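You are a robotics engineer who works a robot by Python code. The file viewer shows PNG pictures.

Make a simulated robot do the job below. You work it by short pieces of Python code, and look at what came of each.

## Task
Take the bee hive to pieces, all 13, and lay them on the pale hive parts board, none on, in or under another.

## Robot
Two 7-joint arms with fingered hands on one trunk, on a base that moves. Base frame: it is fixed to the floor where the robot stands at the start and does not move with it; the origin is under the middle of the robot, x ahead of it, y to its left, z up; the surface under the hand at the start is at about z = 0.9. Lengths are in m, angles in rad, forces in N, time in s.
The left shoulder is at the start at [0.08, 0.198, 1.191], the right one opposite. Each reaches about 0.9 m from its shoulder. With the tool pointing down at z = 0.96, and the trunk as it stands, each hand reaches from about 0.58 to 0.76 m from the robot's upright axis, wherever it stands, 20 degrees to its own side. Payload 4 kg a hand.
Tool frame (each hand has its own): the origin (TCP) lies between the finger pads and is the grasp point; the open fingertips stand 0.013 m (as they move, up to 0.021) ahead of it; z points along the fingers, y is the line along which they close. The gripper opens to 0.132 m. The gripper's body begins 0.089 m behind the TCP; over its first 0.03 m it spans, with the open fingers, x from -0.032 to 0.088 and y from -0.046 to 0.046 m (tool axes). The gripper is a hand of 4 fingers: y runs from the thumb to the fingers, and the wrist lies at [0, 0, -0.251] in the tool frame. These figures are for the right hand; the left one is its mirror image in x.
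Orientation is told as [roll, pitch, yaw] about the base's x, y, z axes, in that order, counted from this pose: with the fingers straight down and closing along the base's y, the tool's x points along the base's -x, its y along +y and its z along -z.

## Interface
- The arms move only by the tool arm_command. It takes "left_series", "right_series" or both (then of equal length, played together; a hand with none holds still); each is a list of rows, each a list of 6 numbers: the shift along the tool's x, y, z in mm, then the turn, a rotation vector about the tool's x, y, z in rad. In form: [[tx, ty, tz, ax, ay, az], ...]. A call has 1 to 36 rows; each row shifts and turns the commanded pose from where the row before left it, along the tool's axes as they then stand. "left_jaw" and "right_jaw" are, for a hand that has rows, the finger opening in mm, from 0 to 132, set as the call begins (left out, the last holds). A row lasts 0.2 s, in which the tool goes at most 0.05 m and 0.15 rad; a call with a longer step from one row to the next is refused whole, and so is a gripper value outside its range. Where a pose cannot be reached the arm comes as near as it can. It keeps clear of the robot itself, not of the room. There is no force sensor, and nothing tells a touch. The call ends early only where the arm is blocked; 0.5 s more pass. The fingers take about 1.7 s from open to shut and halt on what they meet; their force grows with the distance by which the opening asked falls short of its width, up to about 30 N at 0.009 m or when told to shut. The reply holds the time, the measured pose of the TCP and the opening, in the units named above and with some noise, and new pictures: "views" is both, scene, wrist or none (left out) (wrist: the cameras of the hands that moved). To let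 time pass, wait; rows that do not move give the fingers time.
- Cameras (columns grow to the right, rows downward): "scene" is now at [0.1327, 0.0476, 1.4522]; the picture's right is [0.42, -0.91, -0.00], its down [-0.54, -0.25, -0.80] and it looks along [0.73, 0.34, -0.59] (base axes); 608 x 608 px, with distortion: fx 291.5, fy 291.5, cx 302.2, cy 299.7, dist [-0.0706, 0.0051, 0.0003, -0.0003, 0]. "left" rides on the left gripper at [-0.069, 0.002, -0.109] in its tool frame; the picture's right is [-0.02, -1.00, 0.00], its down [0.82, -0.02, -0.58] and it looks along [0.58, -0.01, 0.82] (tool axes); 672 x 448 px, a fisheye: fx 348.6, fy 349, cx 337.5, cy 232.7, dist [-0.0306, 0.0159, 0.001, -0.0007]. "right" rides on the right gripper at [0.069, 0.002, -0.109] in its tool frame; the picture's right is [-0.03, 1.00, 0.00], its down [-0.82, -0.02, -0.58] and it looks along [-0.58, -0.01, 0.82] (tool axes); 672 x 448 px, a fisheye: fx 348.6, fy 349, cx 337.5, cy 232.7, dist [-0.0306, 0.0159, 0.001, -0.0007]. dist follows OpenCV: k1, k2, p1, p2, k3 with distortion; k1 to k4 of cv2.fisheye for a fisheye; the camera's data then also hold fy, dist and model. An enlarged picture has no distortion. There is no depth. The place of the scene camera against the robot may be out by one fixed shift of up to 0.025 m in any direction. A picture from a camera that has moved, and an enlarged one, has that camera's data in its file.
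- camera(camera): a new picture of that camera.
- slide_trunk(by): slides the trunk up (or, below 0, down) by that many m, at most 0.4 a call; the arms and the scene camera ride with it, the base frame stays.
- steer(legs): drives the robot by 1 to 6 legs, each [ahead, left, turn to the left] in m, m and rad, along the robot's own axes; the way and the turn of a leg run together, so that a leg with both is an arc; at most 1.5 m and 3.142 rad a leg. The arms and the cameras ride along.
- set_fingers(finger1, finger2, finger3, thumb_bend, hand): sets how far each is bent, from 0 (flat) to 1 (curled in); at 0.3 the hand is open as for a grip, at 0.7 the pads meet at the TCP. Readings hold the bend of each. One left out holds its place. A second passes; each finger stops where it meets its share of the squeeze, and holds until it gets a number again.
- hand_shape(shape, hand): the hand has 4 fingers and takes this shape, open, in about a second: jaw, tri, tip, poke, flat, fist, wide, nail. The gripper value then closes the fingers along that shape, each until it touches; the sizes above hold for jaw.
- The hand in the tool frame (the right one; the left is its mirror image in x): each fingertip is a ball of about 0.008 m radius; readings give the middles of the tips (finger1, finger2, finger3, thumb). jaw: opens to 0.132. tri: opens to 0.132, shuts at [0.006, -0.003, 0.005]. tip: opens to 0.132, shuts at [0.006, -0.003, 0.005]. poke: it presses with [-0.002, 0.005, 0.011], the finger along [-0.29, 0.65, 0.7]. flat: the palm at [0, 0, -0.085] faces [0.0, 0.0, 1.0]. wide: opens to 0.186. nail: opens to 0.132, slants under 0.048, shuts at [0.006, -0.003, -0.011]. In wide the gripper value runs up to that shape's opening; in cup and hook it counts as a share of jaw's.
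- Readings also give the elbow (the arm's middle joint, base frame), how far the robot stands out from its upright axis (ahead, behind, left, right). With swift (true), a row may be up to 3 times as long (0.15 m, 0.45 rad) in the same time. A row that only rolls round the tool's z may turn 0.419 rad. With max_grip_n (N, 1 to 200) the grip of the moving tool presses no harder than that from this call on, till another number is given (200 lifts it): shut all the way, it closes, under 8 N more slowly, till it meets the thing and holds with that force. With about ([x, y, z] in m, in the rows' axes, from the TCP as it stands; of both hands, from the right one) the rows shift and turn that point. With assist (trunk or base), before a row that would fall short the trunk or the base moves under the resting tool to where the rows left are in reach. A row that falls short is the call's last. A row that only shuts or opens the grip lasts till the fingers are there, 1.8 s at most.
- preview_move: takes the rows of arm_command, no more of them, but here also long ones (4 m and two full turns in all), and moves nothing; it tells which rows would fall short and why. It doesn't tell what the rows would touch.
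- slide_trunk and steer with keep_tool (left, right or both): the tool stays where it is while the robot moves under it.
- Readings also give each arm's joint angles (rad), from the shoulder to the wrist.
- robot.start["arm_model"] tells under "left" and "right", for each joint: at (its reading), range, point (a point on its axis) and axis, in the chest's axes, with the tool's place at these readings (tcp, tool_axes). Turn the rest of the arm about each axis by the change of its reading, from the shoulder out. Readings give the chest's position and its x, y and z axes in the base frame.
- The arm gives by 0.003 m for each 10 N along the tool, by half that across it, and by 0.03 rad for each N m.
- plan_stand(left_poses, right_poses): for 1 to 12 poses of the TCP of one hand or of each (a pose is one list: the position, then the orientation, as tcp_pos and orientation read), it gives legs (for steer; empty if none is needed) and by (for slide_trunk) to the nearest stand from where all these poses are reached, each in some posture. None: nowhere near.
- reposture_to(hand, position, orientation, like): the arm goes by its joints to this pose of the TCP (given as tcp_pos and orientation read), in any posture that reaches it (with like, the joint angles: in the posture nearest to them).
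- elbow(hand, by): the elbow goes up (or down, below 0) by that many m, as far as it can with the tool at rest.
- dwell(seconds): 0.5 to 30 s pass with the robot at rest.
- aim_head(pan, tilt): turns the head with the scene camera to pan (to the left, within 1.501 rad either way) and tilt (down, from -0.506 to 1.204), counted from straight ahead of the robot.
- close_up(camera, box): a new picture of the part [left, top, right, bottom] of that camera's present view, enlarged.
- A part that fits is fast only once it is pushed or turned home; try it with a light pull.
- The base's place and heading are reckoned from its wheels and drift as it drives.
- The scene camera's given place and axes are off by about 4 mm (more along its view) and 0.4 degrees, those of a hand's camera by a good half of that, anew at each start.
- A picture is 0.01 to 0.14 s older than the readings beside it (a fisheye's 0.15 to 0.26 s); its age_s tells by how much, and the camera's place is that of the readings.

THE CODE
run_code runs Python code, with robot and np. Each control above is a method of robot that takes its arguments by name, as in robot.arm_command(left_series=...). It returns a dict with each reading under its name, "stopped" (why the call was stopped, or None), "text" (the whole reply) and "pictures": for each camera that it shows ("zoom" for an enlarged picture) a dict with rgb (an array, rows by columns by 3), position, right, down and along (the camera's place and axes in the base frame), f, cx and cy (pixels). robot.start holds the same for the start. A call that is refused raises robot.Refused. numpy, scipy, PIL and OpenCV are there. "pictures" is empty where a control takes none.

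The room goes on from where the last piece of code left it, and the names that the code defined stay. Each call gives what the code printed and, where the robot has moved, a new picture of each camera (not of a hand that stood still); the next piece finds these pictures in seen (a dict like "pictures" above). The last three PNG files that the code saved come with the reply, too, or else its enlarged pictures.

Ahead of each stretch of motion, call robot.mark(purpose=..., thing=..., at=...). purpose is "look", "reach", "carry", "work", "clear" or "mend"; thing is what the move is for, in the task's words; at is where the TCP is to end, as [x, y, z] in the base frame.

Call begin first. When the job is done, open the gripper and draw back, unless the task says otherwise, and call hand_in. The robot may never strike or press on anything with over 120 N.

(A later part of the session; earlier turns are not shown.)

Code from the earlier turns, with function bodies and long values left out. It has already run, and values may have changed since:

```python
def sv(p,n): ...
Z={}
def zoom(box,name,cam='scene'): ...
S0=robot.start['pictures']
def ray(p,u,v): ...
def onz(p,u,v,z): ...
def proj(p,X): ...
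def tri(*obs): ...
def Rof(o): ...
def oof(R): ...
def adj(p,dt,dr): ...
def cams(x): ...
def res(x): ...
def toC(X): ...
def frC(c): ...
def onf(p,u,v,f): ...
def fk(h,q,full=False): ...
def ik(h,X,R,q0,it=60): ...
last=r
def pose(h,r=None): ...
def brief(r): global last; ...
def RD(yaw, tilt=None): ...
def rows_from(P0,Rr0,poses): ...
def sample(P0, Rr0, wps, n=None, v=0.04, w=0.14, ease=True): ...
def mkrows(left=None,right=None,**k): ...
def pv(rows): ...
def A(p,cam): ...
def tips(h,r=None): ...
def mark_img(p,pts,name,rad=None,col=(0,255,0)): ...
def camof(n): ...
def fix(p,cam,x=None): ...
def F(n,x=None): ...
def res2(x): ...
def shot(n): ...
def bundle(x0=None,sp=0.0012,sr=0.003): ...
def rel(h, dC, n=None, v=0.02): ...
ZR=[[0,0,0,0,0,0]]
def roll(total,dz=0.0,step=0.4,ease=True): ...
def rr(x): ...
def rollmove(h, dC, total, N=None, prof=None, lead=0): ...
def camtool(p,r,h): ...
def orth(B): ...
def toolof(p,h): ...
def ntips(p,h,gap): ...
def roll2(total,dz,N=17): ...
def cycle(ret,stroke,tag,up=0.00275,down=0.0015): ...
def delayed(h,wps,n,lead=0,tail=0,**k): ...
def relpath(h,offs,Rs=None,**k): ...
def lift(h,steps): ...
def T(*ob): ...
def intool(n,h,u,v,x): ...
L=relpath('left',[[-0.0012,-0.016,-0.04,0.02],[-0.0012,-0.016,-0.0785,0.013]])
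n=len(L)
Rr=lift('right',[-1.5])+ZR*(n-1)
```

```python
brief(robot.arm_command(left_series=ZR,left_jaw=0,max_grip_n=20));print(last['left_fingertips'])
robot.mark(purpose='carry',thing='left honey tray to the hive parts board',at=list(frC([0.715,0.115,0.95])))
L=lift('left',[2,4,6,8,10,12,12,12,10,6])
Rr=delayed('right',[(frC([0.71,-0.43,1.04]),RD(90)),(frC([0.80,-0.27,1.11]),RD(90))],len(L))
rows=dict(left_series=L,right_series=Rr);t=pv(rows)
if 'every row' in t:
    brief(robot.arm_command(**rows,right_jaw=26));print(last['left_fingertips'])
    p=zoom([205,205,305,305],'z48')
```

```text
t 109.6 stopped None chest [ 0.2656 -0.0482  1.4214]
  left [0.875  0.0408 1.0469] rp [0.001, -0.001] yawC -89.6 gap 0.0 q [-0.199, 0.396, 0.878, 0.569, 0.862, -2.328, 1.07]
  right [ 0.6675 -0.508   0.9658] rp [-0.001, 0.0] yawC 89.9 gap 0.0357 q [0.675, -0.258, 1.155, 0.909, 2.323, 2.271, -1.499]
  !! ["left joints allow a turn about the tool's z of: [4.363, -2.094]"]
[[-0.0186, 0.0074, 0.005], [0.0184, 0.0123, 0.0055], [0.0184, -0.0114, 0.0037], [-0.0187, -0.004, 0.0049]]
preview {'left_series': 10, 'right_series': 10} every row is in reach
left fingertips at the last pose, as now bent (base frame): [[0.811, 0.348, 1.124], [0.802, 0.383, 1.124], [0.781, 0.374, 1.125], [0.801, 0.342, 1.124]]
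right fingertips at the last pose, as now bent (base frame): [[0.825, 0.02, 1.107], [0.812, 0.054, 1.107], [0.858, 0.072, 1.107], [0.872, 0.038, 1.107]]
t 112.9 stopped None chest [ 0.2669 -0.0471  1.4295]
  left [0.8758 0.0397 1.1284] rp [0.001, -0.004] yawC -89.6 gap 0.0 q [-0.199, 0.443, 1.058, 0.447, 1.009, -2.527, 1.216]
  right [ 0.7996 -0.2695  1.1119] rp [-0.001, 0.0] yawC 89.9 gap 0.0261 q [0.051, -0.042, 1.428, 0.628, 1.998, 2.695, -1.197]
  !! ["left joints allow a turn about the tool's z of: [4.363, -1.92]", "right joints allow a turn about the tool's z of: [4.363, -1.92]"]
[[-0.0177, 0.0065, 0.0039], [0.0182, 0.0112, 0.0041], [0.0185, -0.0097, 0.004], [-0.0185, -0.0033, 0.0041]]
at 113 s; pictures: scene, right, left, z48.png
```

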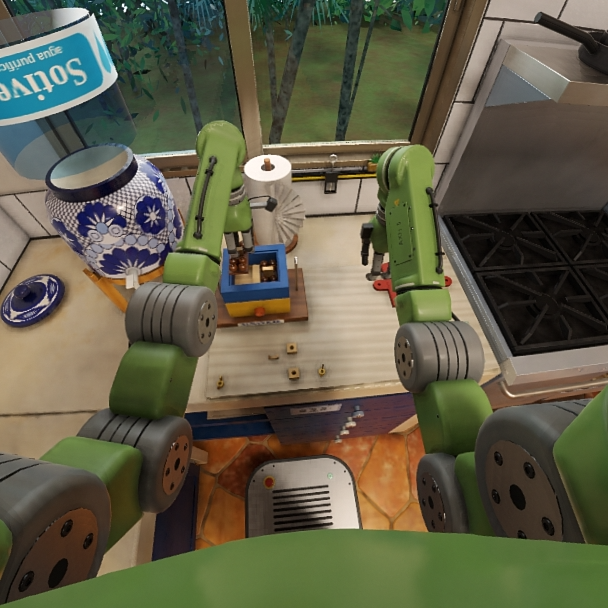

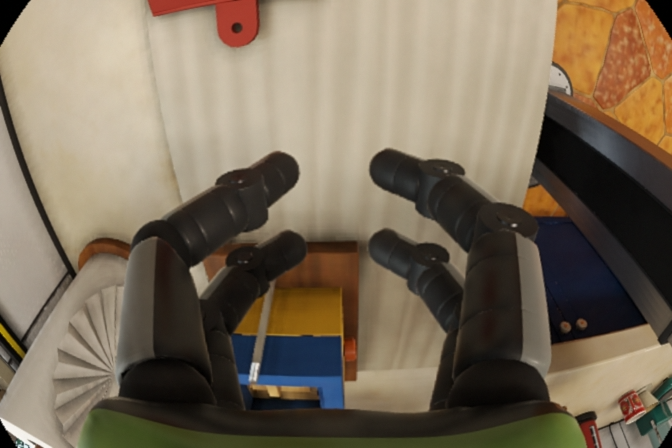

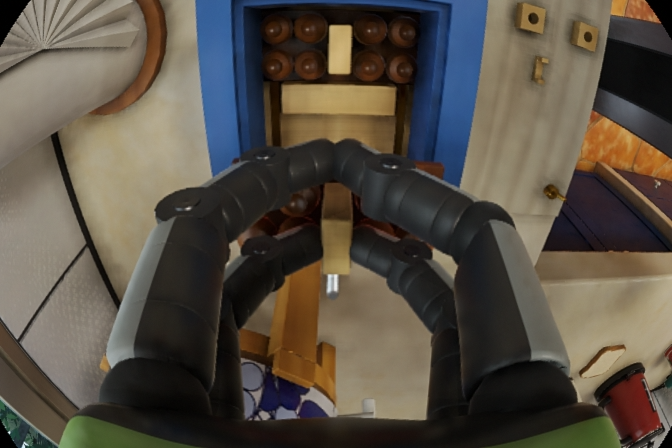

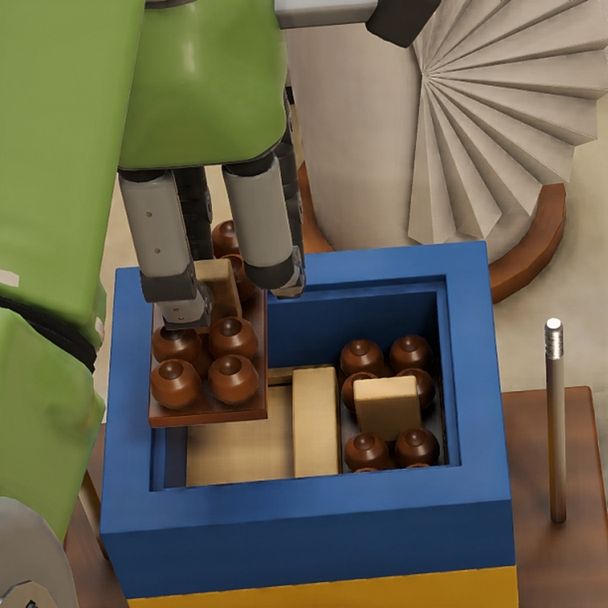

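```python
z=F('z48');print(toC(onf(z,150,428,0.829)),toC(onf(z,267,421,0.829)),toC(onf(z,149,418,0.829)),toC(toolof(seen['left'],'left')[0]))
print('divider back',toC(onz(z,280,385,1.008)),toC(onz(z,188,440,1.008)),toC(onz(z,280,370,1.008)))
zbot=toC(onf(z,267,421,0.829))[2];zt=0.9105+(toC(pose('left')[0])[2]-zbot);print(zt)
wl=[(frC([0.80,0.07,1.125]),RD(-90),0.03),(frC([0.735,0.105,1.06]),RD(-90),0.03),(frC([0.718,0.114,zt+0.022]),RD(-90),0.028),(frC([0.718,0.114,zt]),RD(-90),0.009)]
L=rows_from(*pose('left'),sample(*pose('left'),wl));n=len(L)
Rr=delayed('right',[(frC([0.86,-0.13,1.128]),RD(90)),(frC([0.877,0.006,1.115]),RD(90))],n,lead=5);print(n,len(Rr))
rows=dict(left_series=L,right_series=Rr);t=pv(rows)
```

```text
[0.829  0.0801 1.0918] [0.829  0.0335 1.0906] [0.829  0.0792 1.0981] [0.8746 0.039  1.1281]
divider back [0.9172 0.0402 1.008 ] [0.8885 0.0824 1.008 ] [0.9264 0.0402 1.008 ]
0.9483157054759485
13 13
preview {'left_series': 13, 'right_series': 13} every row is in reach
left fingertips at the last pose, as now bent (base frame): [[0.637, 0.359, 0.945], [0.628, 0.394, 0.945], [0.608, 0.386, 0.945], [0.628, 0.354, 0.945]]
right fingertips at the last pose, as now bent (base frame): [[0.797, 0.306, 1.11], [0.783, 0.339, 1.111], [0.822, 0.355, 1.111], [0.836, 0.321, 1.11]]
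at 113 s; pictures: scene
```

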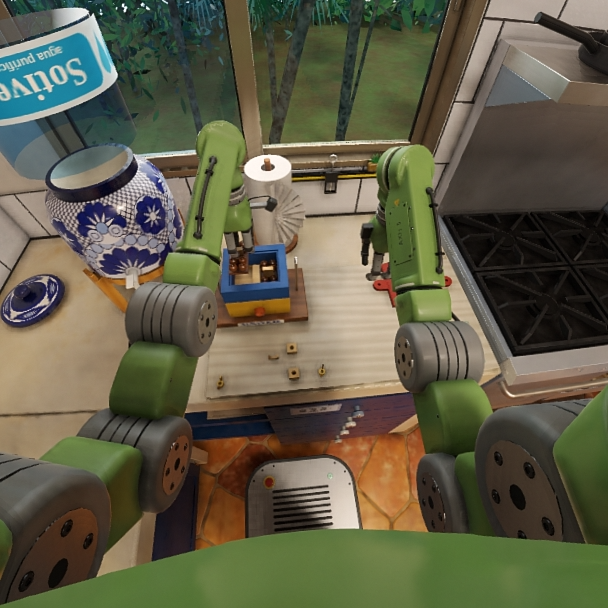

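```python
wl=[(frC([0.775,0.078,1.118]),RD(-90),0.03),(frC([0.722,0.108,1.055]),RD(-90),0.03),(frC([0.718,0.114,zt+0.022]),RD(-90),0.028),(frC([0.718,0.114,zt]),RD(-90),0.009)]
S=sample(*pose('left'),wl);print(np.array([toC(p) for p,_ in S])[:8]);L=rows_from(*pose('left'),S);n=len(L)
Rr=delayed('right',[(frC([0.86,-0.13,1.128]),RD(90)),(frC([0.877,0.006,1.115]),RD(90))],n,lead=5);print(n,len(Rr))
rows=dict(left_series=L,right_series=Rr);t=pv(rows)
if 'every row' in t:
    brief(robot.arm_command(**rows));p=zoom([200,0,500,300],'r49','right')
```

```text
[[0.8608 0.045  1.1282]
 [0.8326 0.0554 1.1267]
 [0.8069 0.0653 1.1239]
 [0.7837 0.0745 1.1199]
 [0.7622 0.0838 1.1123]
 [0.741  0.0953 1.0932]
 [0.7257 0.1051 1.0686]
 [0.721  0.1092 1.0443]]
14 14
preview {'left_series': 14, 'right_series': 14} every row is in reach
left fingertips at the last pose, as now bent (base frame): [[0.637, 0.359, 0.945], [0.628, 0.394, 0.945], [0.608, 0.386, 0.945], [0.628, 0.354, 0.945]]
right fingertips at the last pose, as now bent (base frame): [[0.797, 0.306, 1.11], [0.783, 0.339, 1.11], [0.822, 0.355, 1.11], [0.836, 0.321, 1.11]]
t 116.7 stopped None chest [ 0.2648 -0.047   1.4181]
  left [0.7182 0.1163 0.9514] rp [0.003, 0.006] yawC -90.2 gap 0.0 q [-0.093, -0.424, 1.15, 1.093, 0.822, -2.283, 0.925]
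  right [0.8727 0.0078 1.1147] rp [-0.001, -0.002] yawC 90.4 gap 0.0261 q [-0.447, 0.742, 0.709, 0.431, 2.234, 2.4, -0.475]
  !! ["left joints allow a turn about the tool's z of: [4.189, -2.269]", "right joints allow a turn about the tool's z of: [3.665, -2.618]"]
at 117 s; pictures: scene, right, left, r49.png
```

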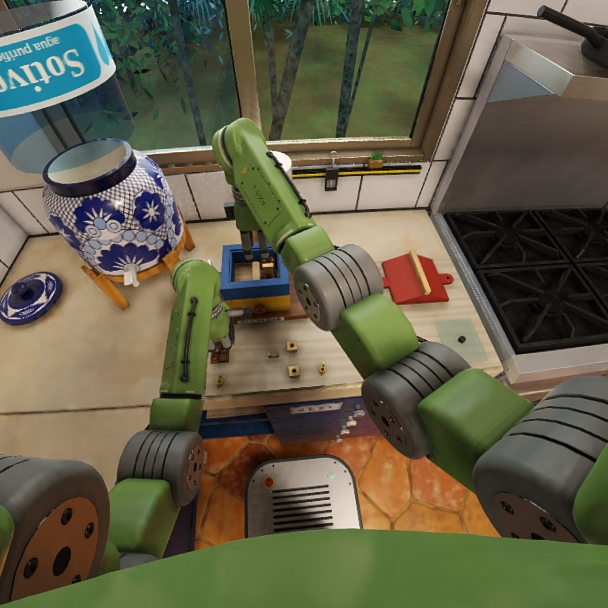

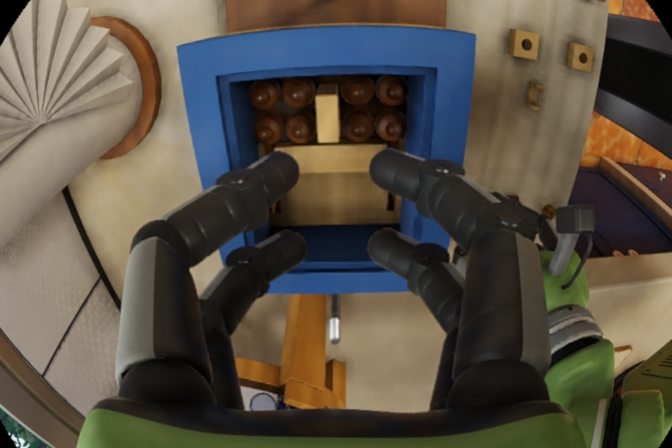

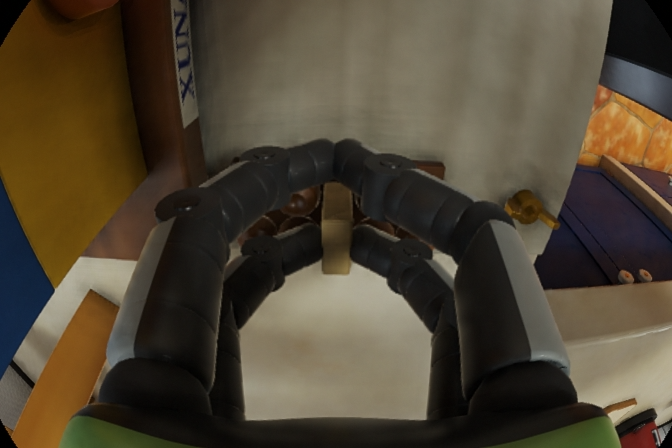

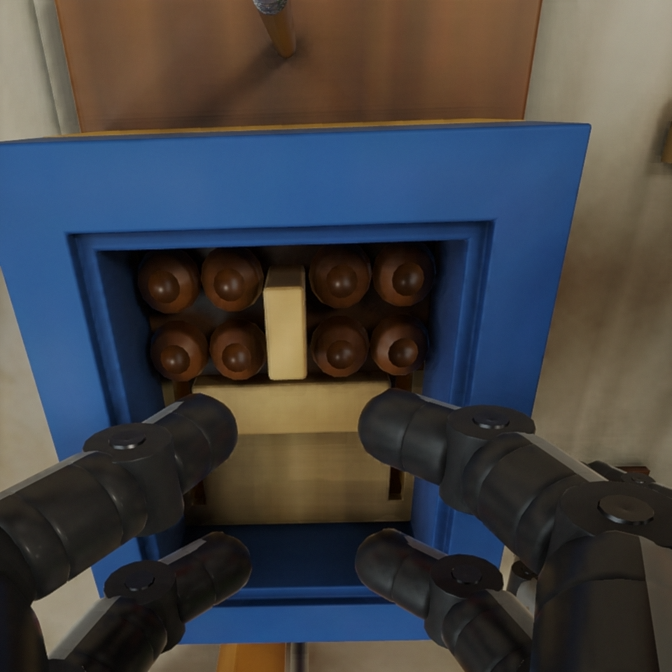

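```python
tab=toC(onz(F('r49'),286,333,1.048));tool=toC(toolof(Z['r49'],'right')[0]);print(tab,tool,toC(toolof(seen['left'],'left')[0]))
d=np.array([tab[0],tab[1]+0.018,1.047])-tool;print(d)
robot.mark(purpose='reach',thing='right honey tray; let go of the left tray',at=list(frC(tool+d)))
Rr=relpath('right',[[d[0],d[1],-0.03,0.016],[d[0],d[1],d[2],0.012]]);n=len(Rr);print(n)
L=lift('left',[-1,0,0,8,14,16,12][:n]);L+=ZR*(n-len(L))
brief(robot.arm_command(left_series=L,right_series=Rr,left_jaw=28))
p=zoom([220,70,460,310],'r50','right')
```

```text
[ 0.8781 -0.0136  1.048 ] [0.8739 0.0066 1.1163] [0.7178 0.1156 0.9511]
[ 0.0041 -0.0022 -0.0693]
7
t 119.1 stopped None chest [ 0.2655 -0.047   1.4186]
  left [0.7174 0.1124 0.9978] rp [0.003, 0.004] yawC -90.0 gap 0.028 q [-0.098, -0.476, 1.332, 1.049, 0.935, -2.442, 1.04]
  right [0.8792 0.0042 1.0464] rp [0.0, -0.002] yawC 90.4 gap 0.0261 q [-0.44, 0.74, 0.513, 0.511, 2.367, 2.199, -0.347]
  !! ["left joints allow a turn about the tool's z of: [4.363, -2.094]", "right joints allow a turn about the tool's z of: [3.491, -2.793]"]
at 119 s; pictures: scene, right, left, r50.png
```

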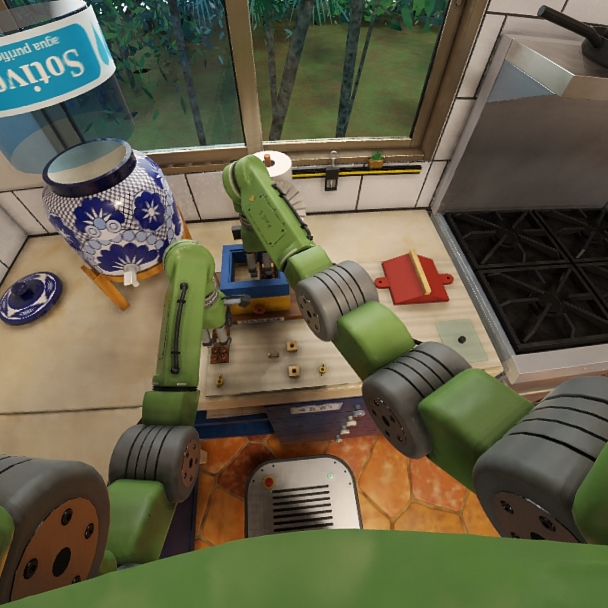

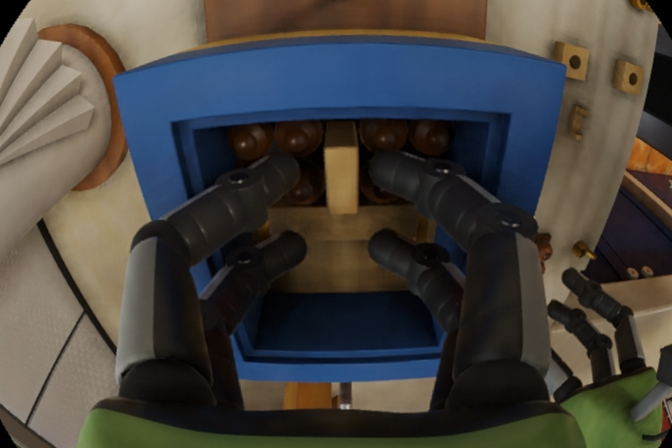

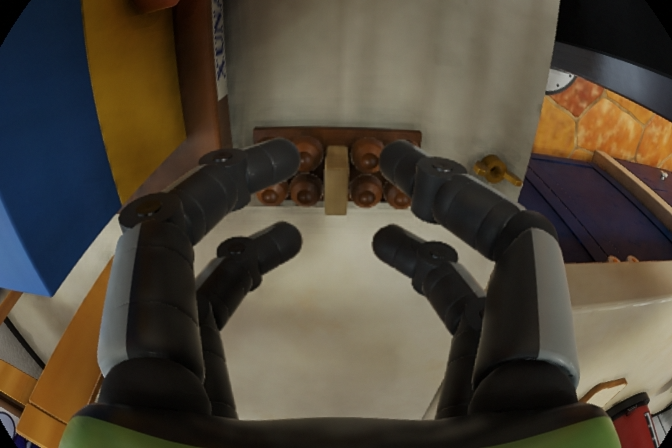

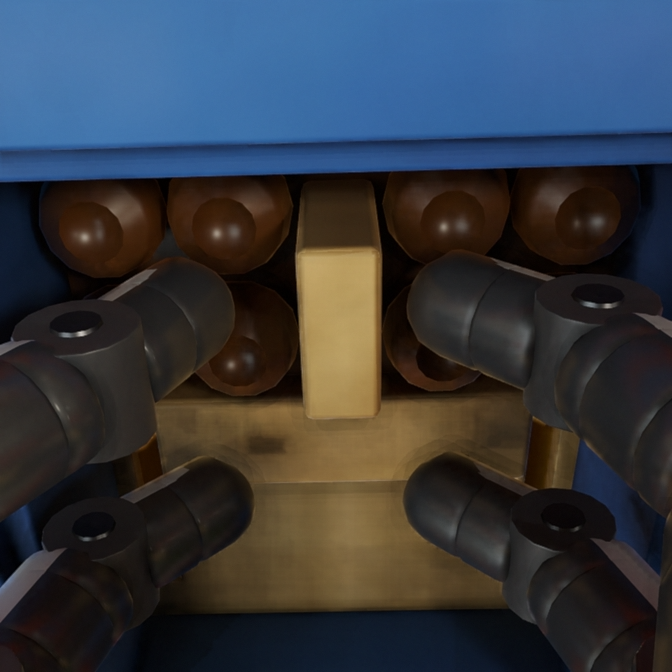

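```python
p=zoom([365,240,515,390],'z51')
brief(robot.arm_command(right_series=rel('right',[-0.0018,0,0],1)+ZR*3,right_jaw=0,max_grip_n=20));print(last['right_fingertips'])
robot.mark(purpose='carry',thing='right honey tray to the hive parts board',at=list(frC([0.75,-0.525,0.949])))
brief(robot.arm_command(right_series=lift('right',[2,4,6,8,10,12,14,16,14,8])));print(last['right_fingertips'])
```

```text
t 120.4 stopped None chest [ 0.2654 -0.0469  1.4186]
  left [0.7175 0.1126 0.9978] rp [0.003, 0.004] yawC -90.0 gap 0.028 q [-0.098, -0.476, 1.33, 1.049, 0.935, -2.442, 1.038]
  right [0.8773 0.0052 1.0449] rp [0.0, -0.002] yawC 90.4 gap 0.0048 q [-0.442, 0.73, 0.524, 0.515, 2.363, 2.204, -0.349]
  !! ["right joints allow a turn about the tool's z of: [3.491, -2.793]"]
[[0.0178, 0.0129, 0.0045], [-0.0183, 0.0085, 0.007], [-0.018, -0.0061, 0.0061], [0.0194, -0.0147, 0.0049]]
t 122.8 stopped None chest [ 0.2657 -0.0469  1.4186]
  left [0.7177 0.1126 0.9977] rp [0.003, 0.004] yawC -90.0 gap 0.028 q [-0.098, -0.476, 1.332, 1.049, 0.935, -2.442, 1.038]
  right [0.8765 0.0055 1.1386] rp [-0.001, -0.002] yawC 90.4 gap 0.0056 q [-0.442, 0.782, 0.728, 0.401, 2.192, 2.456, -0.52]
  !! ["right joints allow a turn about the tool's z of: [3.84, -2.618]"]
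[[0.0184, 0.0102, 0.0048], [-0.0181, 0.0059, 0.0033], [-0.0178, -0.0037, 0.0034], [0.0198, -0.0125, 0.0053]]
at 123 s; pictures: scene, right, z51.png
```

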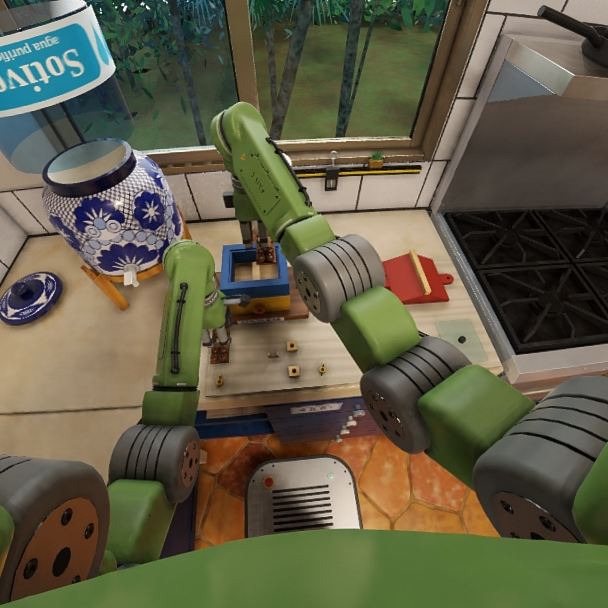

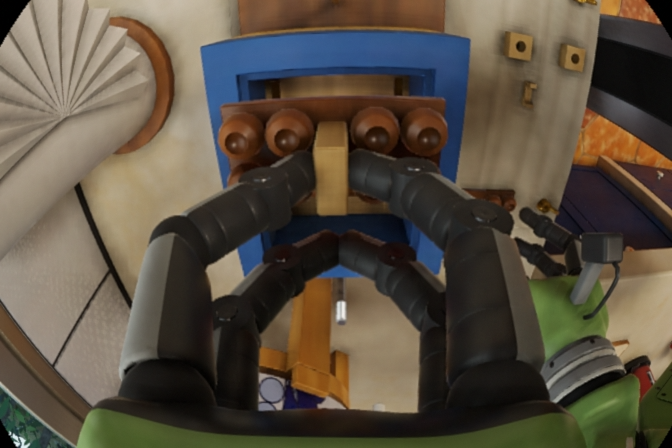

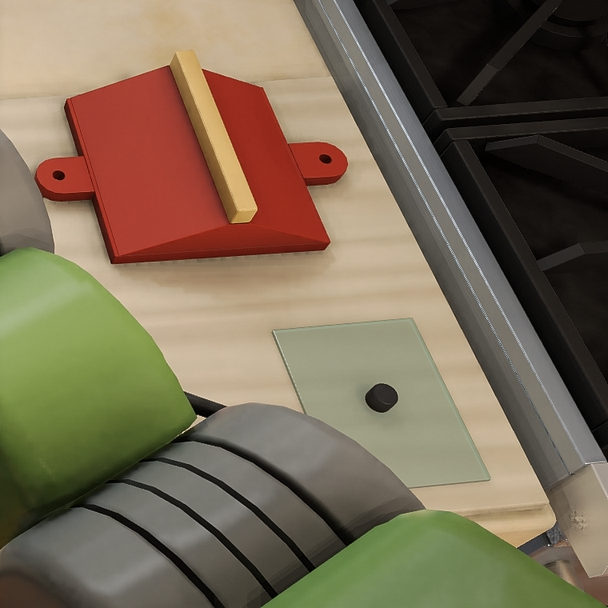

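```python
z=F('z51')
for n,(u,v,zz) in {'pane BL':(273,329,.914),'pane BR':(413,318,.914),'pane FR':(490,481,.914),'roof FL':(113,264,.911),'roof FR':(326,250,.911),'earL':(36,178,.923),'earR':(347,158,.923),'board FR':(548,503,.911),'board BR':(331,77,.911)}.items(): print(n,toC(onz(z,u,v,zz)))
Z['lf0']=S0['left'];Z['rf0']=S0['right']
print(intool('lf0','left',124,171,-0.028),intool('lf0','left',97,226,-0.029),intool('lf0','left',553,180,-0.028))
print(intool('rf0','right',133,188,0.028),intool('rf0','right',541,180,0.028),intool('rf0','right',563,234,0.029))
```

```text
pane BL [ 0.7361 -0.4703  0.914 ]
pane BR [ 0.735  -0.5779  0.914 ]
pane FR [ 0.6067 -0.5764  0.914 ]
roof FL [ 0.8052 -0.3689  0.911 ]
roof FR [ 0.8017 -0.5381  0.911 ]
earL [ 0.8838 -0.3244  0.923 ]
earR [ 0.8792 -0.5809  0.923 ]
board FR [ 0.5888 -0.6107  0.911 ]
board BR [ 0.9751 -0.6106  0.911 ]
[-0.028   0.0667 -0.023 ] [-0.029   0.0557 -0.0541] [-0.028  -0.0671 -0.0221]
[ 0.028  -0.0688 -0.0194] [ 0.028   0.069  -0.0209] [ 0.029   0.0581 -0.0527]
at 123 s; pictures: none, as the robot has not moved
```

```python
wr=[(frC([0.86,-0.11,1.14]),RD(105),0.035),(frC([0.80,-0.30,1.11]),RD(140)),(frC([0.755,-0.495,1.02]),RD(176)),(frC([0.751,-0.52,0.975]),RD(180),0.025),(frC([0.751,-0.52,0.948]),RD(180),0.009)]
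rows=mkrows(right=wr);t=pv(rows)
if 'every row' in t:
    brief(robot.arm_command(**rows))
```

```text
preview {'right_series': 20} every row is in reach
right fingertips at the last pose, as now bent (base frame): [[0.911, -0.208, 0.945], [0.876, -0.217, 0.946], [0.872, -0.208, 0.946], [0.904, -0.187, 0.945]]
t 127.9 stopped None chest [ 0.2639 -0.0475  1.4127]
  left [0.7173 0.1117 0.9993] rp [0.003, 0.006] yawC -90.0 gap 0.028 q [-0.098, -0.496, 1.388, 1.005, 0.927, -2.429, 1.03]
  right [ 0.7504 -0.5212  0.9498] rp [-0.002, 0.001] yawC -180.1 gap 0.0056 q [0.59, 0.091, 1.194, 0.307, 2.515, 1.937, -2.793]
  !! ["right joints allow a turn about the tool's z of: [5.934, -0.175]"]
at 128 s; pictures: scene, right
```

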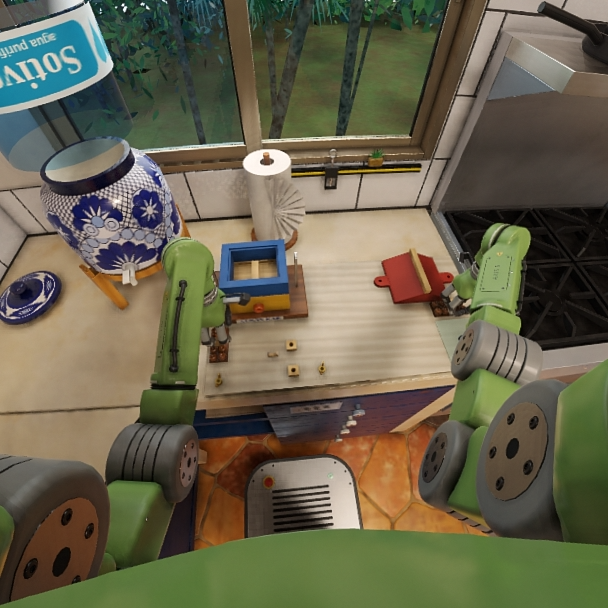

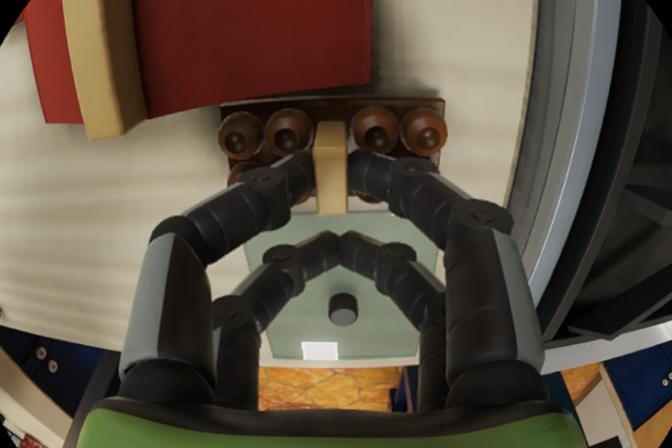

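```python
Z['rf52']=seen['right'];z=F('rf52')
print(toC(onz(z,222,101,.918)),toC(onz(z,445,98,.918)),toC(onz(z,370,84,.912)),toC(onz(z,385,211,.915)))
robot.mark(purpose='clear',thing='right honey tray',at=list(frC([0.751,-0.52,1.0])))
brief(robot.arm_command(right_series=lift('right',[-1.5,0,0,8,16,20]),right_jaw=28))
robot.mark(purpose='reach',thing='blue box of the bee hive',at=list(frC([0.8777,0.0215,1.045])))
wr=[(frC([0.78,-0.40,1.08]),RD(160)),(frC([0.855,-0.17,1.13]),RD(115)),(frC([0.8777,0.0215,1.115]),RD(90))]
rows=mkrows(right=wr);t=pv(rows)
if 'every row' in t:
    brief(robot.arm_command(**rows,right_jaw=132))
    brief(robot.hand_shape(shape='wide',hand='right'));print(last['right_fingertips'])
```

```text
[ 0.7939 -0.4728  0.918 ] [ 0.7918 -0.5691  0.918 ] [ 0.796 -0.537  0.912] [ 0.733  -0.5447  0.915 ]
t 129.5 stopped None chest [ 0.2638 -0.0473  1.4127]
  left [0.7173 0.1119 0.9992] rp [0.003, 0.006] yawC -90.0 gap 0.028 q [-0.098, -0.496, 1.388, 1.004, 0.927, -2.429, 1.03]
  right [ 0.7505 -0.5216  0.9921] rp [-0.002, 0.001] yawC -180.1 gap 0.0283 q [0.592, 0.075, 1.309, 0.288, 2.452, 2.056, -2.857]
  !! ["right joints allow a turn about the tool's z of: [6.283, -0.175]"]
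preview {'right_series': 16} every row is in reach
right fingertips at the last pose, as now bent (base frame): [[0.793, 0.322, 1.109], [0.78, 0.355, 1.109], [0.82, 0.371, 1.109], [0.833, 0.337, 1.109]]
t 133.7 stopped None chest [ 0.2649 -0.0454  1.4204]
  left [0.7175 0.1146 0.9984] rp [0.003, 0.004] yawC -90.0 gap 0.028 q [-0.098, -0.496, 1.37, 1.009, 0.906, -2.402, 1.011]
  right [0.8803 0.0217 1.1113] rp [-0.001, 0.006] yawC 90.2 gap 0.1317 q [-0.466, 0.841, 0.506, 0.534, 2.224, 2.405, -0.457]
  !! ["right joints allow a turn about the tool's z of: [3.491, -2.618]"]
t 134.6 stopped None chest [ 0.2648 -0.0458  1.4204]
  left [0.7175 0.1143 0.9986] rp [0.003, 0.004] yawC -90.0 gap 0.028 q [-0.098, -0.496, 1.37, 1.009, 0.906, -2.402, 1.011]
  right [0.8803 0.0215 1.1118] rp [-0.001, 0.004] yawC 90.2 gap 0.1862 q [-0.466, 0.841, 0.506, 0.532, 2.224, 2.405, -0.457]
[[0.0183, 0.1019, -0.0118], [-0.0181, 0.1026, -0.0126], [-0.0183, -0.1024, -0.012], [0.0192, -0.1013, -0.0148]]
at 135 s; pictures: scene, right
```

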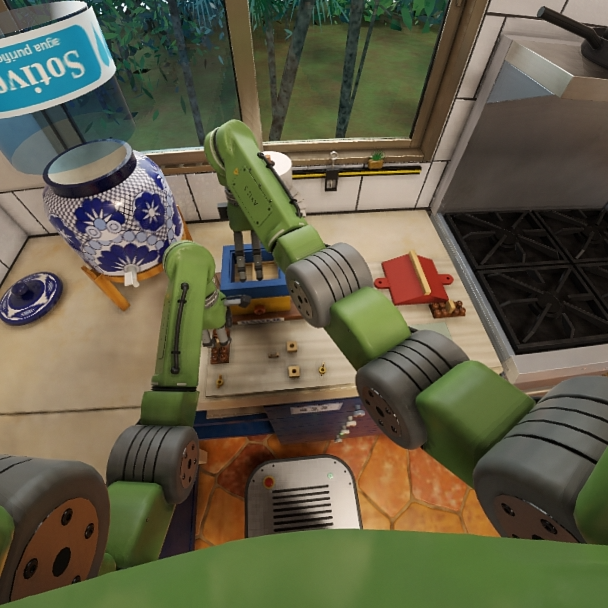

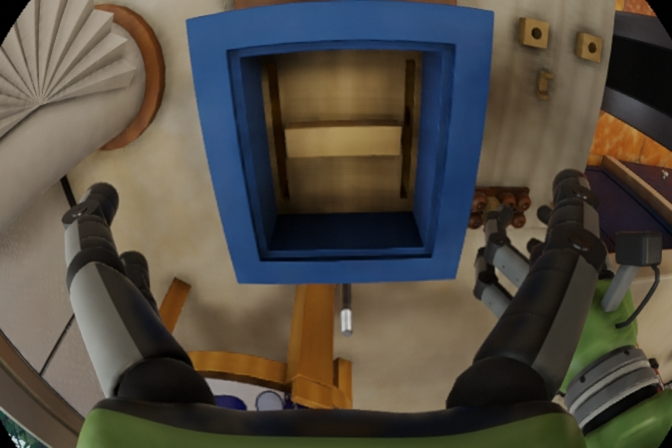

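```python
Z['rf53']=seen['right'];z=F('rf53');cs=np.array([toC(onz(z,u,v,1.057)) for u,v in [(186,21),(494,12),(455,279),(238,284)]]);print(cs,cs.mean(0))
tool=toC(toolof(Z['rf53'],'right')[0]);print(tool)
d=np.r_[cs.mean(0)[:2],1.046]-tool;print(d)
if np.abs(d[:2]).max()<0.008:
    brief(robot.arm_command(right_series=relpath('right',[[d[0],d[1],d[2]*0.5,0.02],[d[0],d[1],d[2],0.014]])))
    brief(robot.arm_command(right_series=ZR,right_jaw=100,max_grip_n=200));print(last['right_fingertips'],last['right_bend'])
```

```text
[[ 0.9522 -0.0618  1.057 ]
 [ 0.8026 -0.0629  1.057 ]
 [ 0.8023  0.1061  1.057 ]
 [ 0.9516  0.1071  1.057 ]] [0.8772 0.0221 1.057 ]
[0.8809 0.0203 1.1126]
[-0.0038  0.0019 -0.0666]
t 136.2 stopped None chest [ 0.2647 -0.0459  1.4204]
  left [0.7173 0.1143 0.9986] rp [0.003, 0.004] yawC -90.0 gap 0.028 q [-0.098, -0.496, 1.37, 1.009, 0.906, -2.402, 1.011]
  right [0.8737 0.0231 1.0465] rp [-0.001, 0.004] yawC 90.2 gap 0.1862 q [-0.473, 0.794, 0.379, 0.613, 2.339, 2.234, -0.335]
  !! ["right joints allow a turn about the tool's z of: [3.316, -2.793]"]
t 137.5 stopped None chest [ 0.2657 -0.0466  1.4202]
  left [0.7173 0.1142 0.9986] rp [0.003, 0.004] yawC -90.0 gap 0.028 q [-0.098, -0.496, 1.37, 1.009, 0.906, -2.402, 1.009]
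  right [0.8743 0.0222 1.0491] rp [-0.002, 0.004] yawC 90.2 gap 0.151 q [-0.473, 0.798, 0.38, 0.611, 2.339, 2.236, -0.337]
  !! ["right joints allow a turn about the tool's z of: [3.316, -2.793]"]
[[0.0175, 0.0785, 0.0014], [-0.018, 0.0794, 0.0008], [-0.0177, -0.0825, -0.0012], [0.0187, -0.0828, 0.0008]] [0.25, 0.25, 0.23, 0.18]
at 138 s; pictures: scene, right
```

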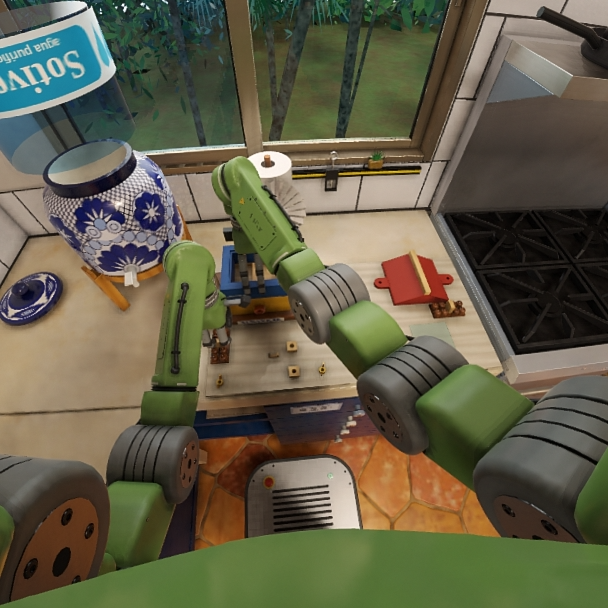

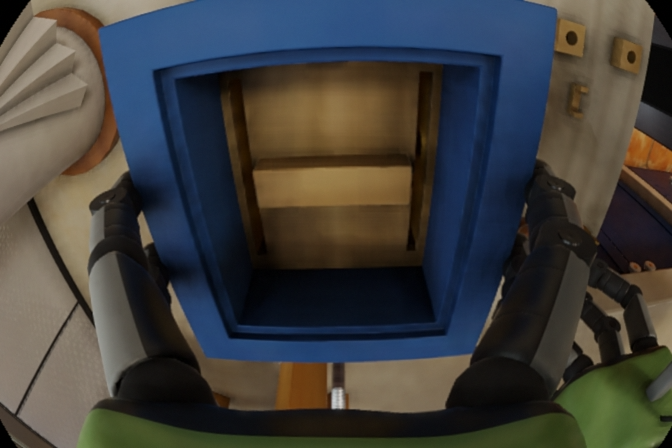

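```python
Z['rf54']=seen['right']
robot.mark(purpose='carry',thing='blue box to the hive parts board',at=list(frC([0.68,-0.365,0.952])))
brief(robot.arm_command(right_series=lift('right',[3,4,5,6,6,4])));print(last['right_fingertips'],last['right_bend'])
p=zoom([205,225,305,325],'z55')
```

```text
t 139.2 stopped None chest [ 0.2652 -0.046   1.4199]
  left [0.7176 0.1143 0.9986] rp [0.003, 0.004] yawC -90.0 gap 0.028 q [-0.098, -0.497, 1.372, 1.009, 0.906, -2.402, 1.011]
  right [0.8739 0.0231 1.0727] rp [-0.001, 0.004] yawC 90.2 gap 0.1456 q [-0.473, 0.791, 0.45, 0.597, 2.279, 2.325, -0.394]
  !! ["right joints allow a turn about the tool's z of: [3.491, -2.793]"]
[[0.0175, 0.0785, 0.0014], [-0.018, 0.0794, 0.0008], [-0.0177, -0.0825, -0.0012], [0.0187, -0.0828, 0.0008]] [0.26, 0.26, 0.23, 0.13]
at 139 s; pictures: scene, right, z55.png
```

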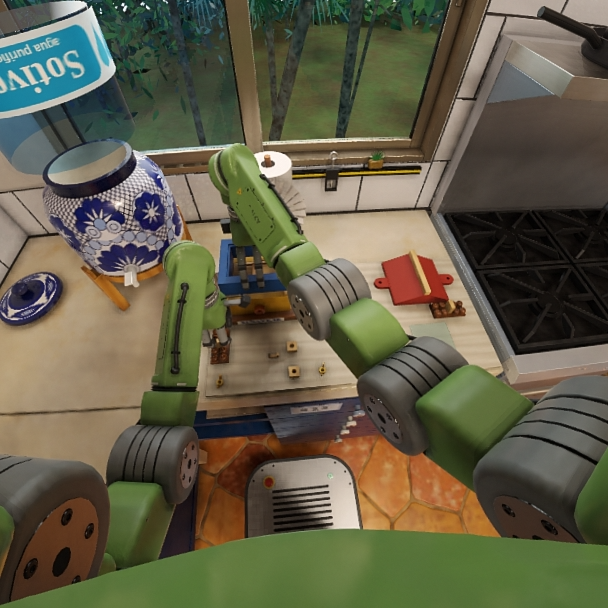

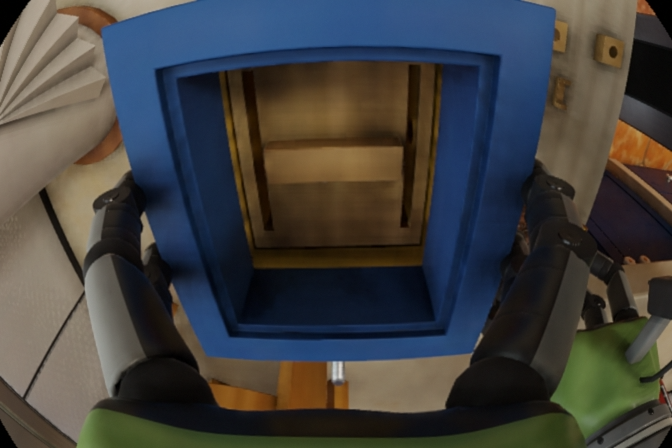

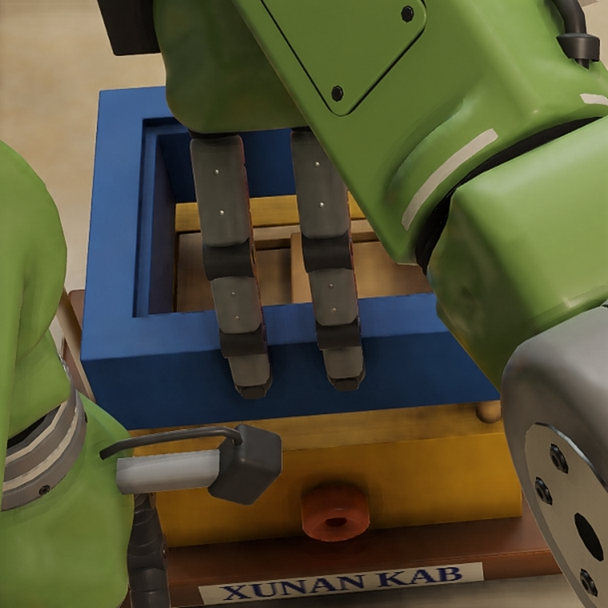

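```python
brief(robot.arm_command(right_series=lift('right',[5,10,14,16,14,8])));print(last['right_fingertips'],last['right_bend'])
p=zoom([205,225,305,325],'z56')
```

```text
t 140.7 stopped None chest [ 0.2651 -0.0459  1.4199]
  left [0.7176 0.1143 0.9985] rp [0.003, 0.004] yawC -90.0 gap 0.028 q [-0.098, -0.497, 1.37, 1.009, 0.906, -2.402, 1.011]
  right [0.8726 0.0218 1.1409] rp [-0.001, 0.004] yawC 90.2 gap 0.1457 q [-0.473, 0.824, 0.613, 0.501, 2.14, 2.517, -0.534]
  !! ["right joints allow a turn about the tool's z of: [3.84, -2.618]"]
[[0.0175, 0.0785, 0.0014], [-0.018, 0.0794, 0.0008], [-0.0177, -0.0825, -0.0012], [0.0187, -0.0828, 0.0008]] [0.26, 0.26, 0.23, 0.13]
at 141 s; pictures: scene, right, z56.png
```

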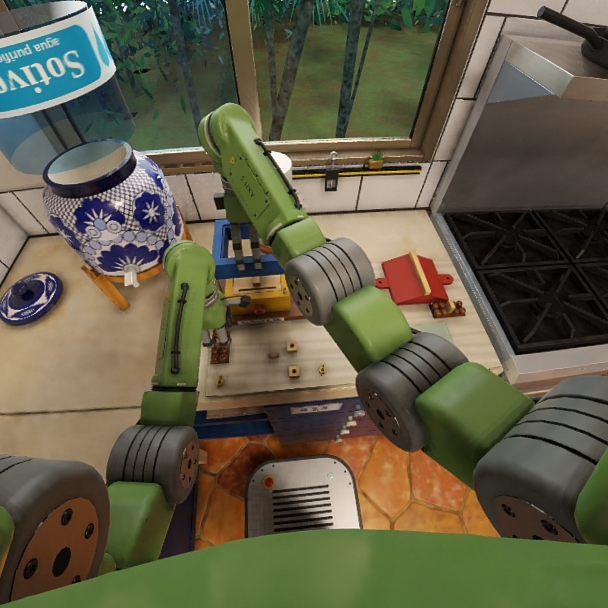

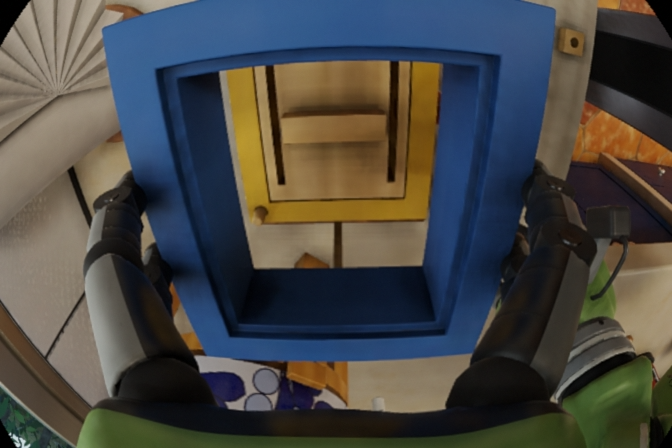

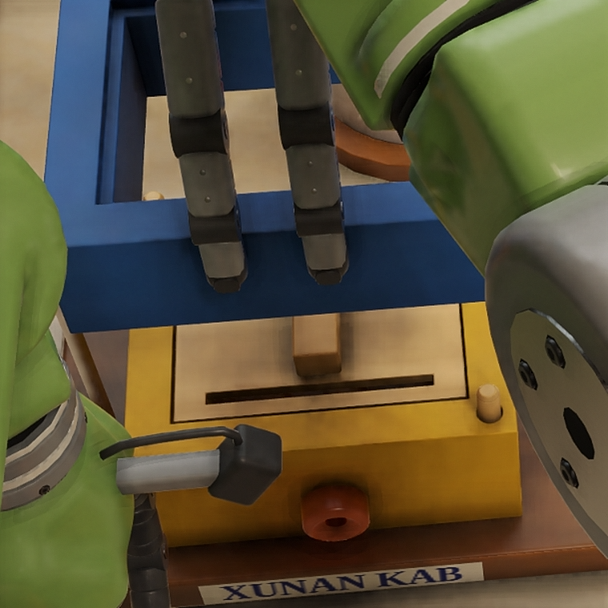

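```python
z=F('z56');print('dowel FR foot',toC(onz(z,489,414,1.008)));Z['rf56']=seen['right'];print('dowel BL',toC(onz(F('rf56'),263,210,1.008)))
wr=[(frC([0.85,-0.10,1.141]),RD(90),0.028),(frC([0.785,-0.26,1.115]),RD(90),0.032),(frC([0.695,-0.355,1.02]),RD(90),0.032),(frC([0.68,-0.365,0.978]),RD(90),0.022),(frC([0.68,-0.365,0.953]),RD(90),0.008)]
S=sample(*pose('right'),wr);Rr=rows_from(*pose('right'),S);n=len(Rr);print(np.array([toC(p) for p,_ in S])[4:12])
wl=[(frC([0.745,0.09,1.075]),RD(-90)),(frC([0.84,0.075,1.11]),RD(-90)),(frC([0.925,0.0765,1.095]),RD(-90)),(frC([0.939,0.0765,1.062]),RD(-90),0.02)]
L=delayed('left',wl,n,lead=9);print(n,len(L))
rows=dict(left_series=L,right_series=Rr);t=pv(rows)
```

```text
dowel FR foot [ 0.8142 -0.0509  1.008 ]
dowel BL [0.9393 0.0974 1.008 ]
[[ 0.8512 -0.097   1.141 ]
 [ 0.8403 -0.1241  1.1402]
 [ 0.8287 -0.153   1.1374]
 [ 0.8167 -0.1826  1.133 ]
 [ 0.8048 -0.2118  1.1274]
 [ 0.7935 -0.2395  1.1208]
 [ 0.7829 -0.2647  1.1134]
 [ 0.768  -0.2883  1.1012]]
22 22
preview {'left_series': 22, 'right_series': 22} every row is in reach
left fingertips at the last pose, as now bent (base frame): [[0.871, 0.411, 1.056], [0.858, 0.445, 1.055], [0.817, 0.428, 1.056], [0.83, 0.394, 1.056]]
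right fingertips at the last pose, as now bent (base frame): [[0.699, -0.129, 0.953], [0.685, -0.096, 0.953], [0.835, -0.037, 0.954], [0.849, -0.071, 0.954]]
at 141 s; pictures: scene
```

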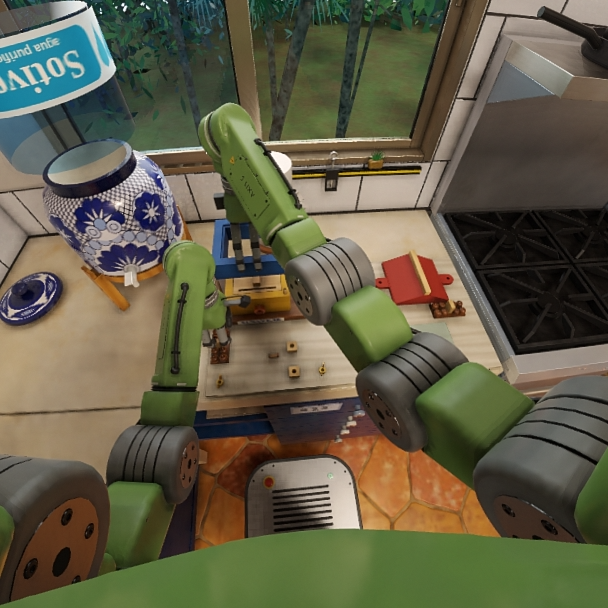

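```python
brief(robot.arm_command(**rows,left_jaw=26))
p=zoom([220,60,460,300],'l57','left');p=zoom([205,225,305,325],'z57')
```

```text
t 146.1 stopped None chest [ 0.2637 -0.0452  1.4188]
  left [0.9405 0.0773 1.0623] rp [0.0, -0.006] yawC -90.2 gap 0.0263 q [-0.117, 0.81, 0.552, 0.358, 0.738, -2.129, 0.855]
  right [ 0.6795 -0.3621  0.9624] rp [-0.007, 0.013] yawC 89.8 gap 0.1406 q [0.328, -0.527, 1.239, 1.117, 2.299, 2.293, -1.169]
  !! ["left joints allow a turn about the tool's z of: [4.014, -2.269]", "right joints allow a turn about the tool's z of: [4.538, -1.92]"]
at 146 s; pictures: scene, right, left, l57.png, z57.png
```

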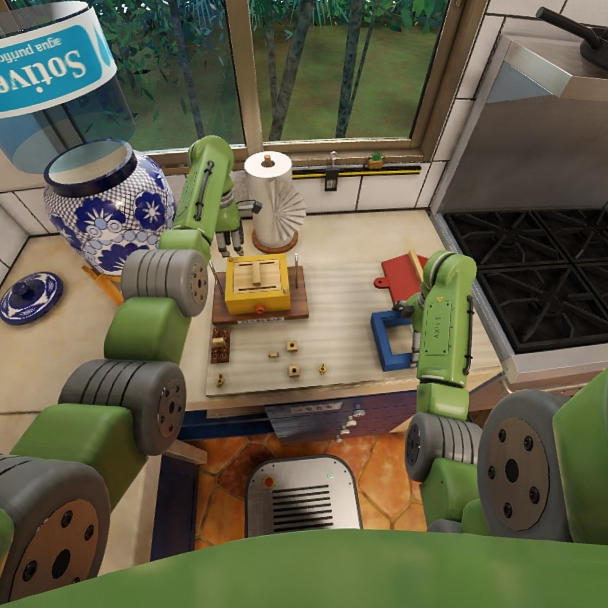

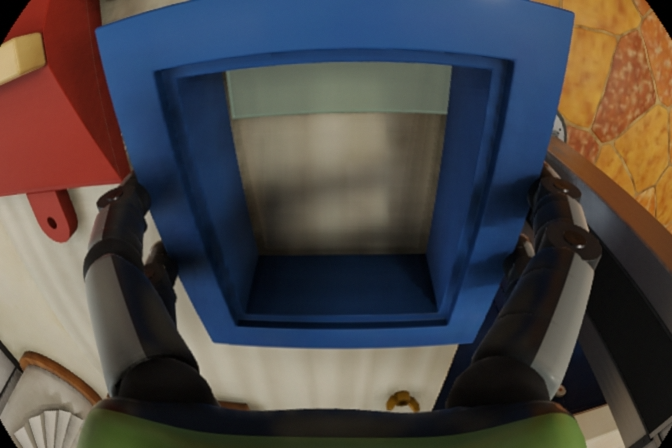

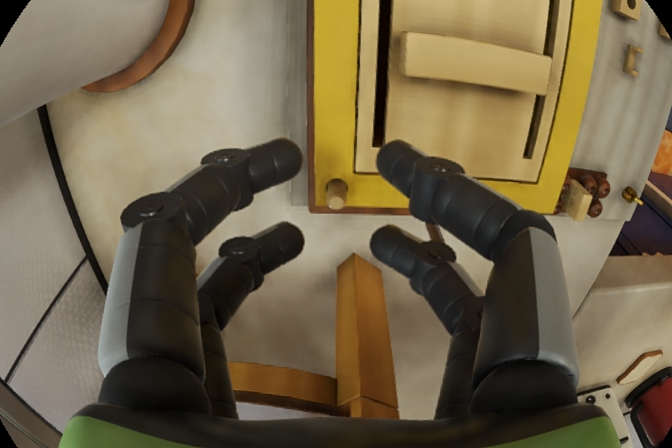

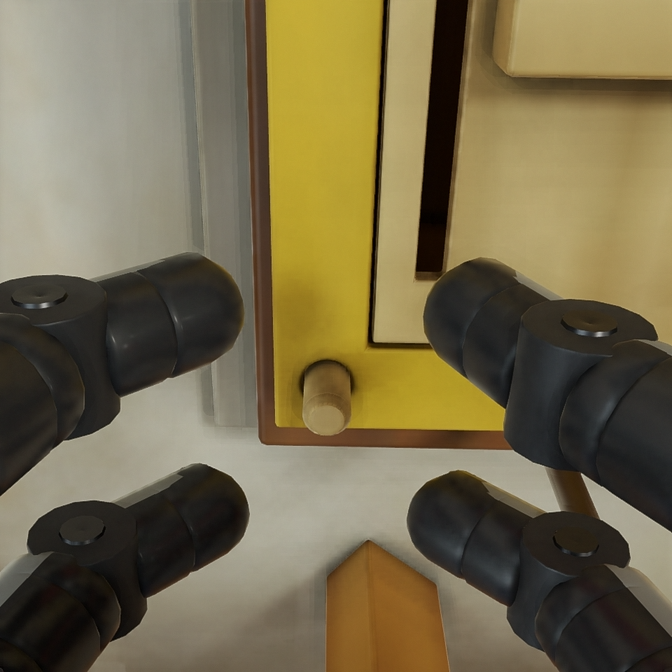

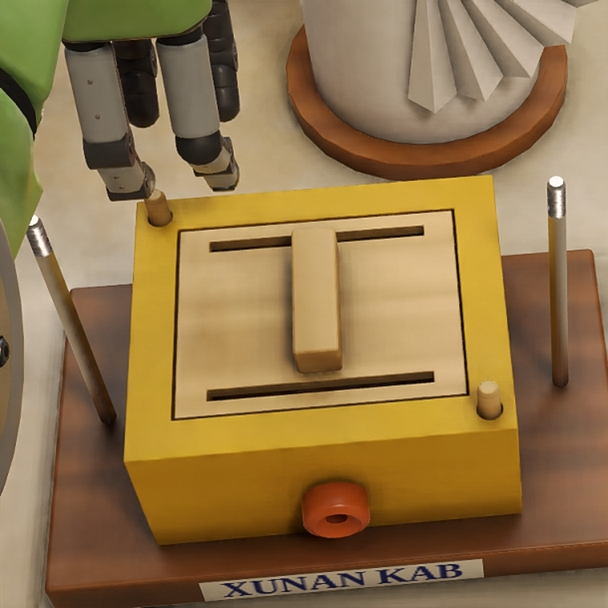

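```python
Z['rf57']=seen['right'];Z['sf57']=seen['scene']
p=zoom([360,250,510,400],'z58');p=zoom([160,0,540,380],'r58','right')
z=F('rf57');print(toC(onz(z,234,118,.914)),toC(onz(z,445,112,.914)),toC(onz(z,229,72,.914)))
import os,glob
print(sorted(glob.glob('*.png'))[:200])
```

```text
[ 0.7318 -0.3933  0.914 ] [ 0.6285 -0.3934  0.914 ] [ 0.7313 -0.4169  0.914 ]
['b1.png', 'c1.png', 'c2.png', 'cyc_left.png', 'cyc_right.png', 'd1.png', 'd2.png', 'l1.png', 'l20.png', 'l21.png', 'l22.png', 'l28.png', 'l29.png', 'l30.png', 'l31.png', 'l32.png', 'l32o.png', 'l33.png', 'l33o.png', 'l35.png', 'l37.png', 'l38.png', 'l45.png', 'l47.png', 'l57.png', 'r1.png', 'r2.png', 'r20.png', 'r21.png', 'r22.png', 'r23.png', 'r24.png', 'r25.png', 'r26.png', 'r27.png', 'r27b.png', 'r29.png', 'r31.png', 'r32.png', 'r32o.png', 'r33.png', 'r33o.png', 'r34.png', 'r35.png', 'r36.png', 'r42.png', 'r43.png', 'r49.png', 'r50.png', 'r58.png', 't1.png', 't2.png', 't3.png', 'z1.png', 'z2.png', 'z20.png', 'z21.png', 'z22.png', 'z24.png', 'z25.png', 'z26.png', 'z28.png', 'z3.png', 'z34.png', 'z39.png', 'z4.png', 'z40.png', 'z41.png', 'z44.png', 'z45.png', 'z46.png', 'z48.png', 'z5.png', 'z51.png', 'z55.png', 'z56.png', 'z57.png', 'z58.png', 'z6.png']
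at 146 s; pictures: z58.png, r58.png
```

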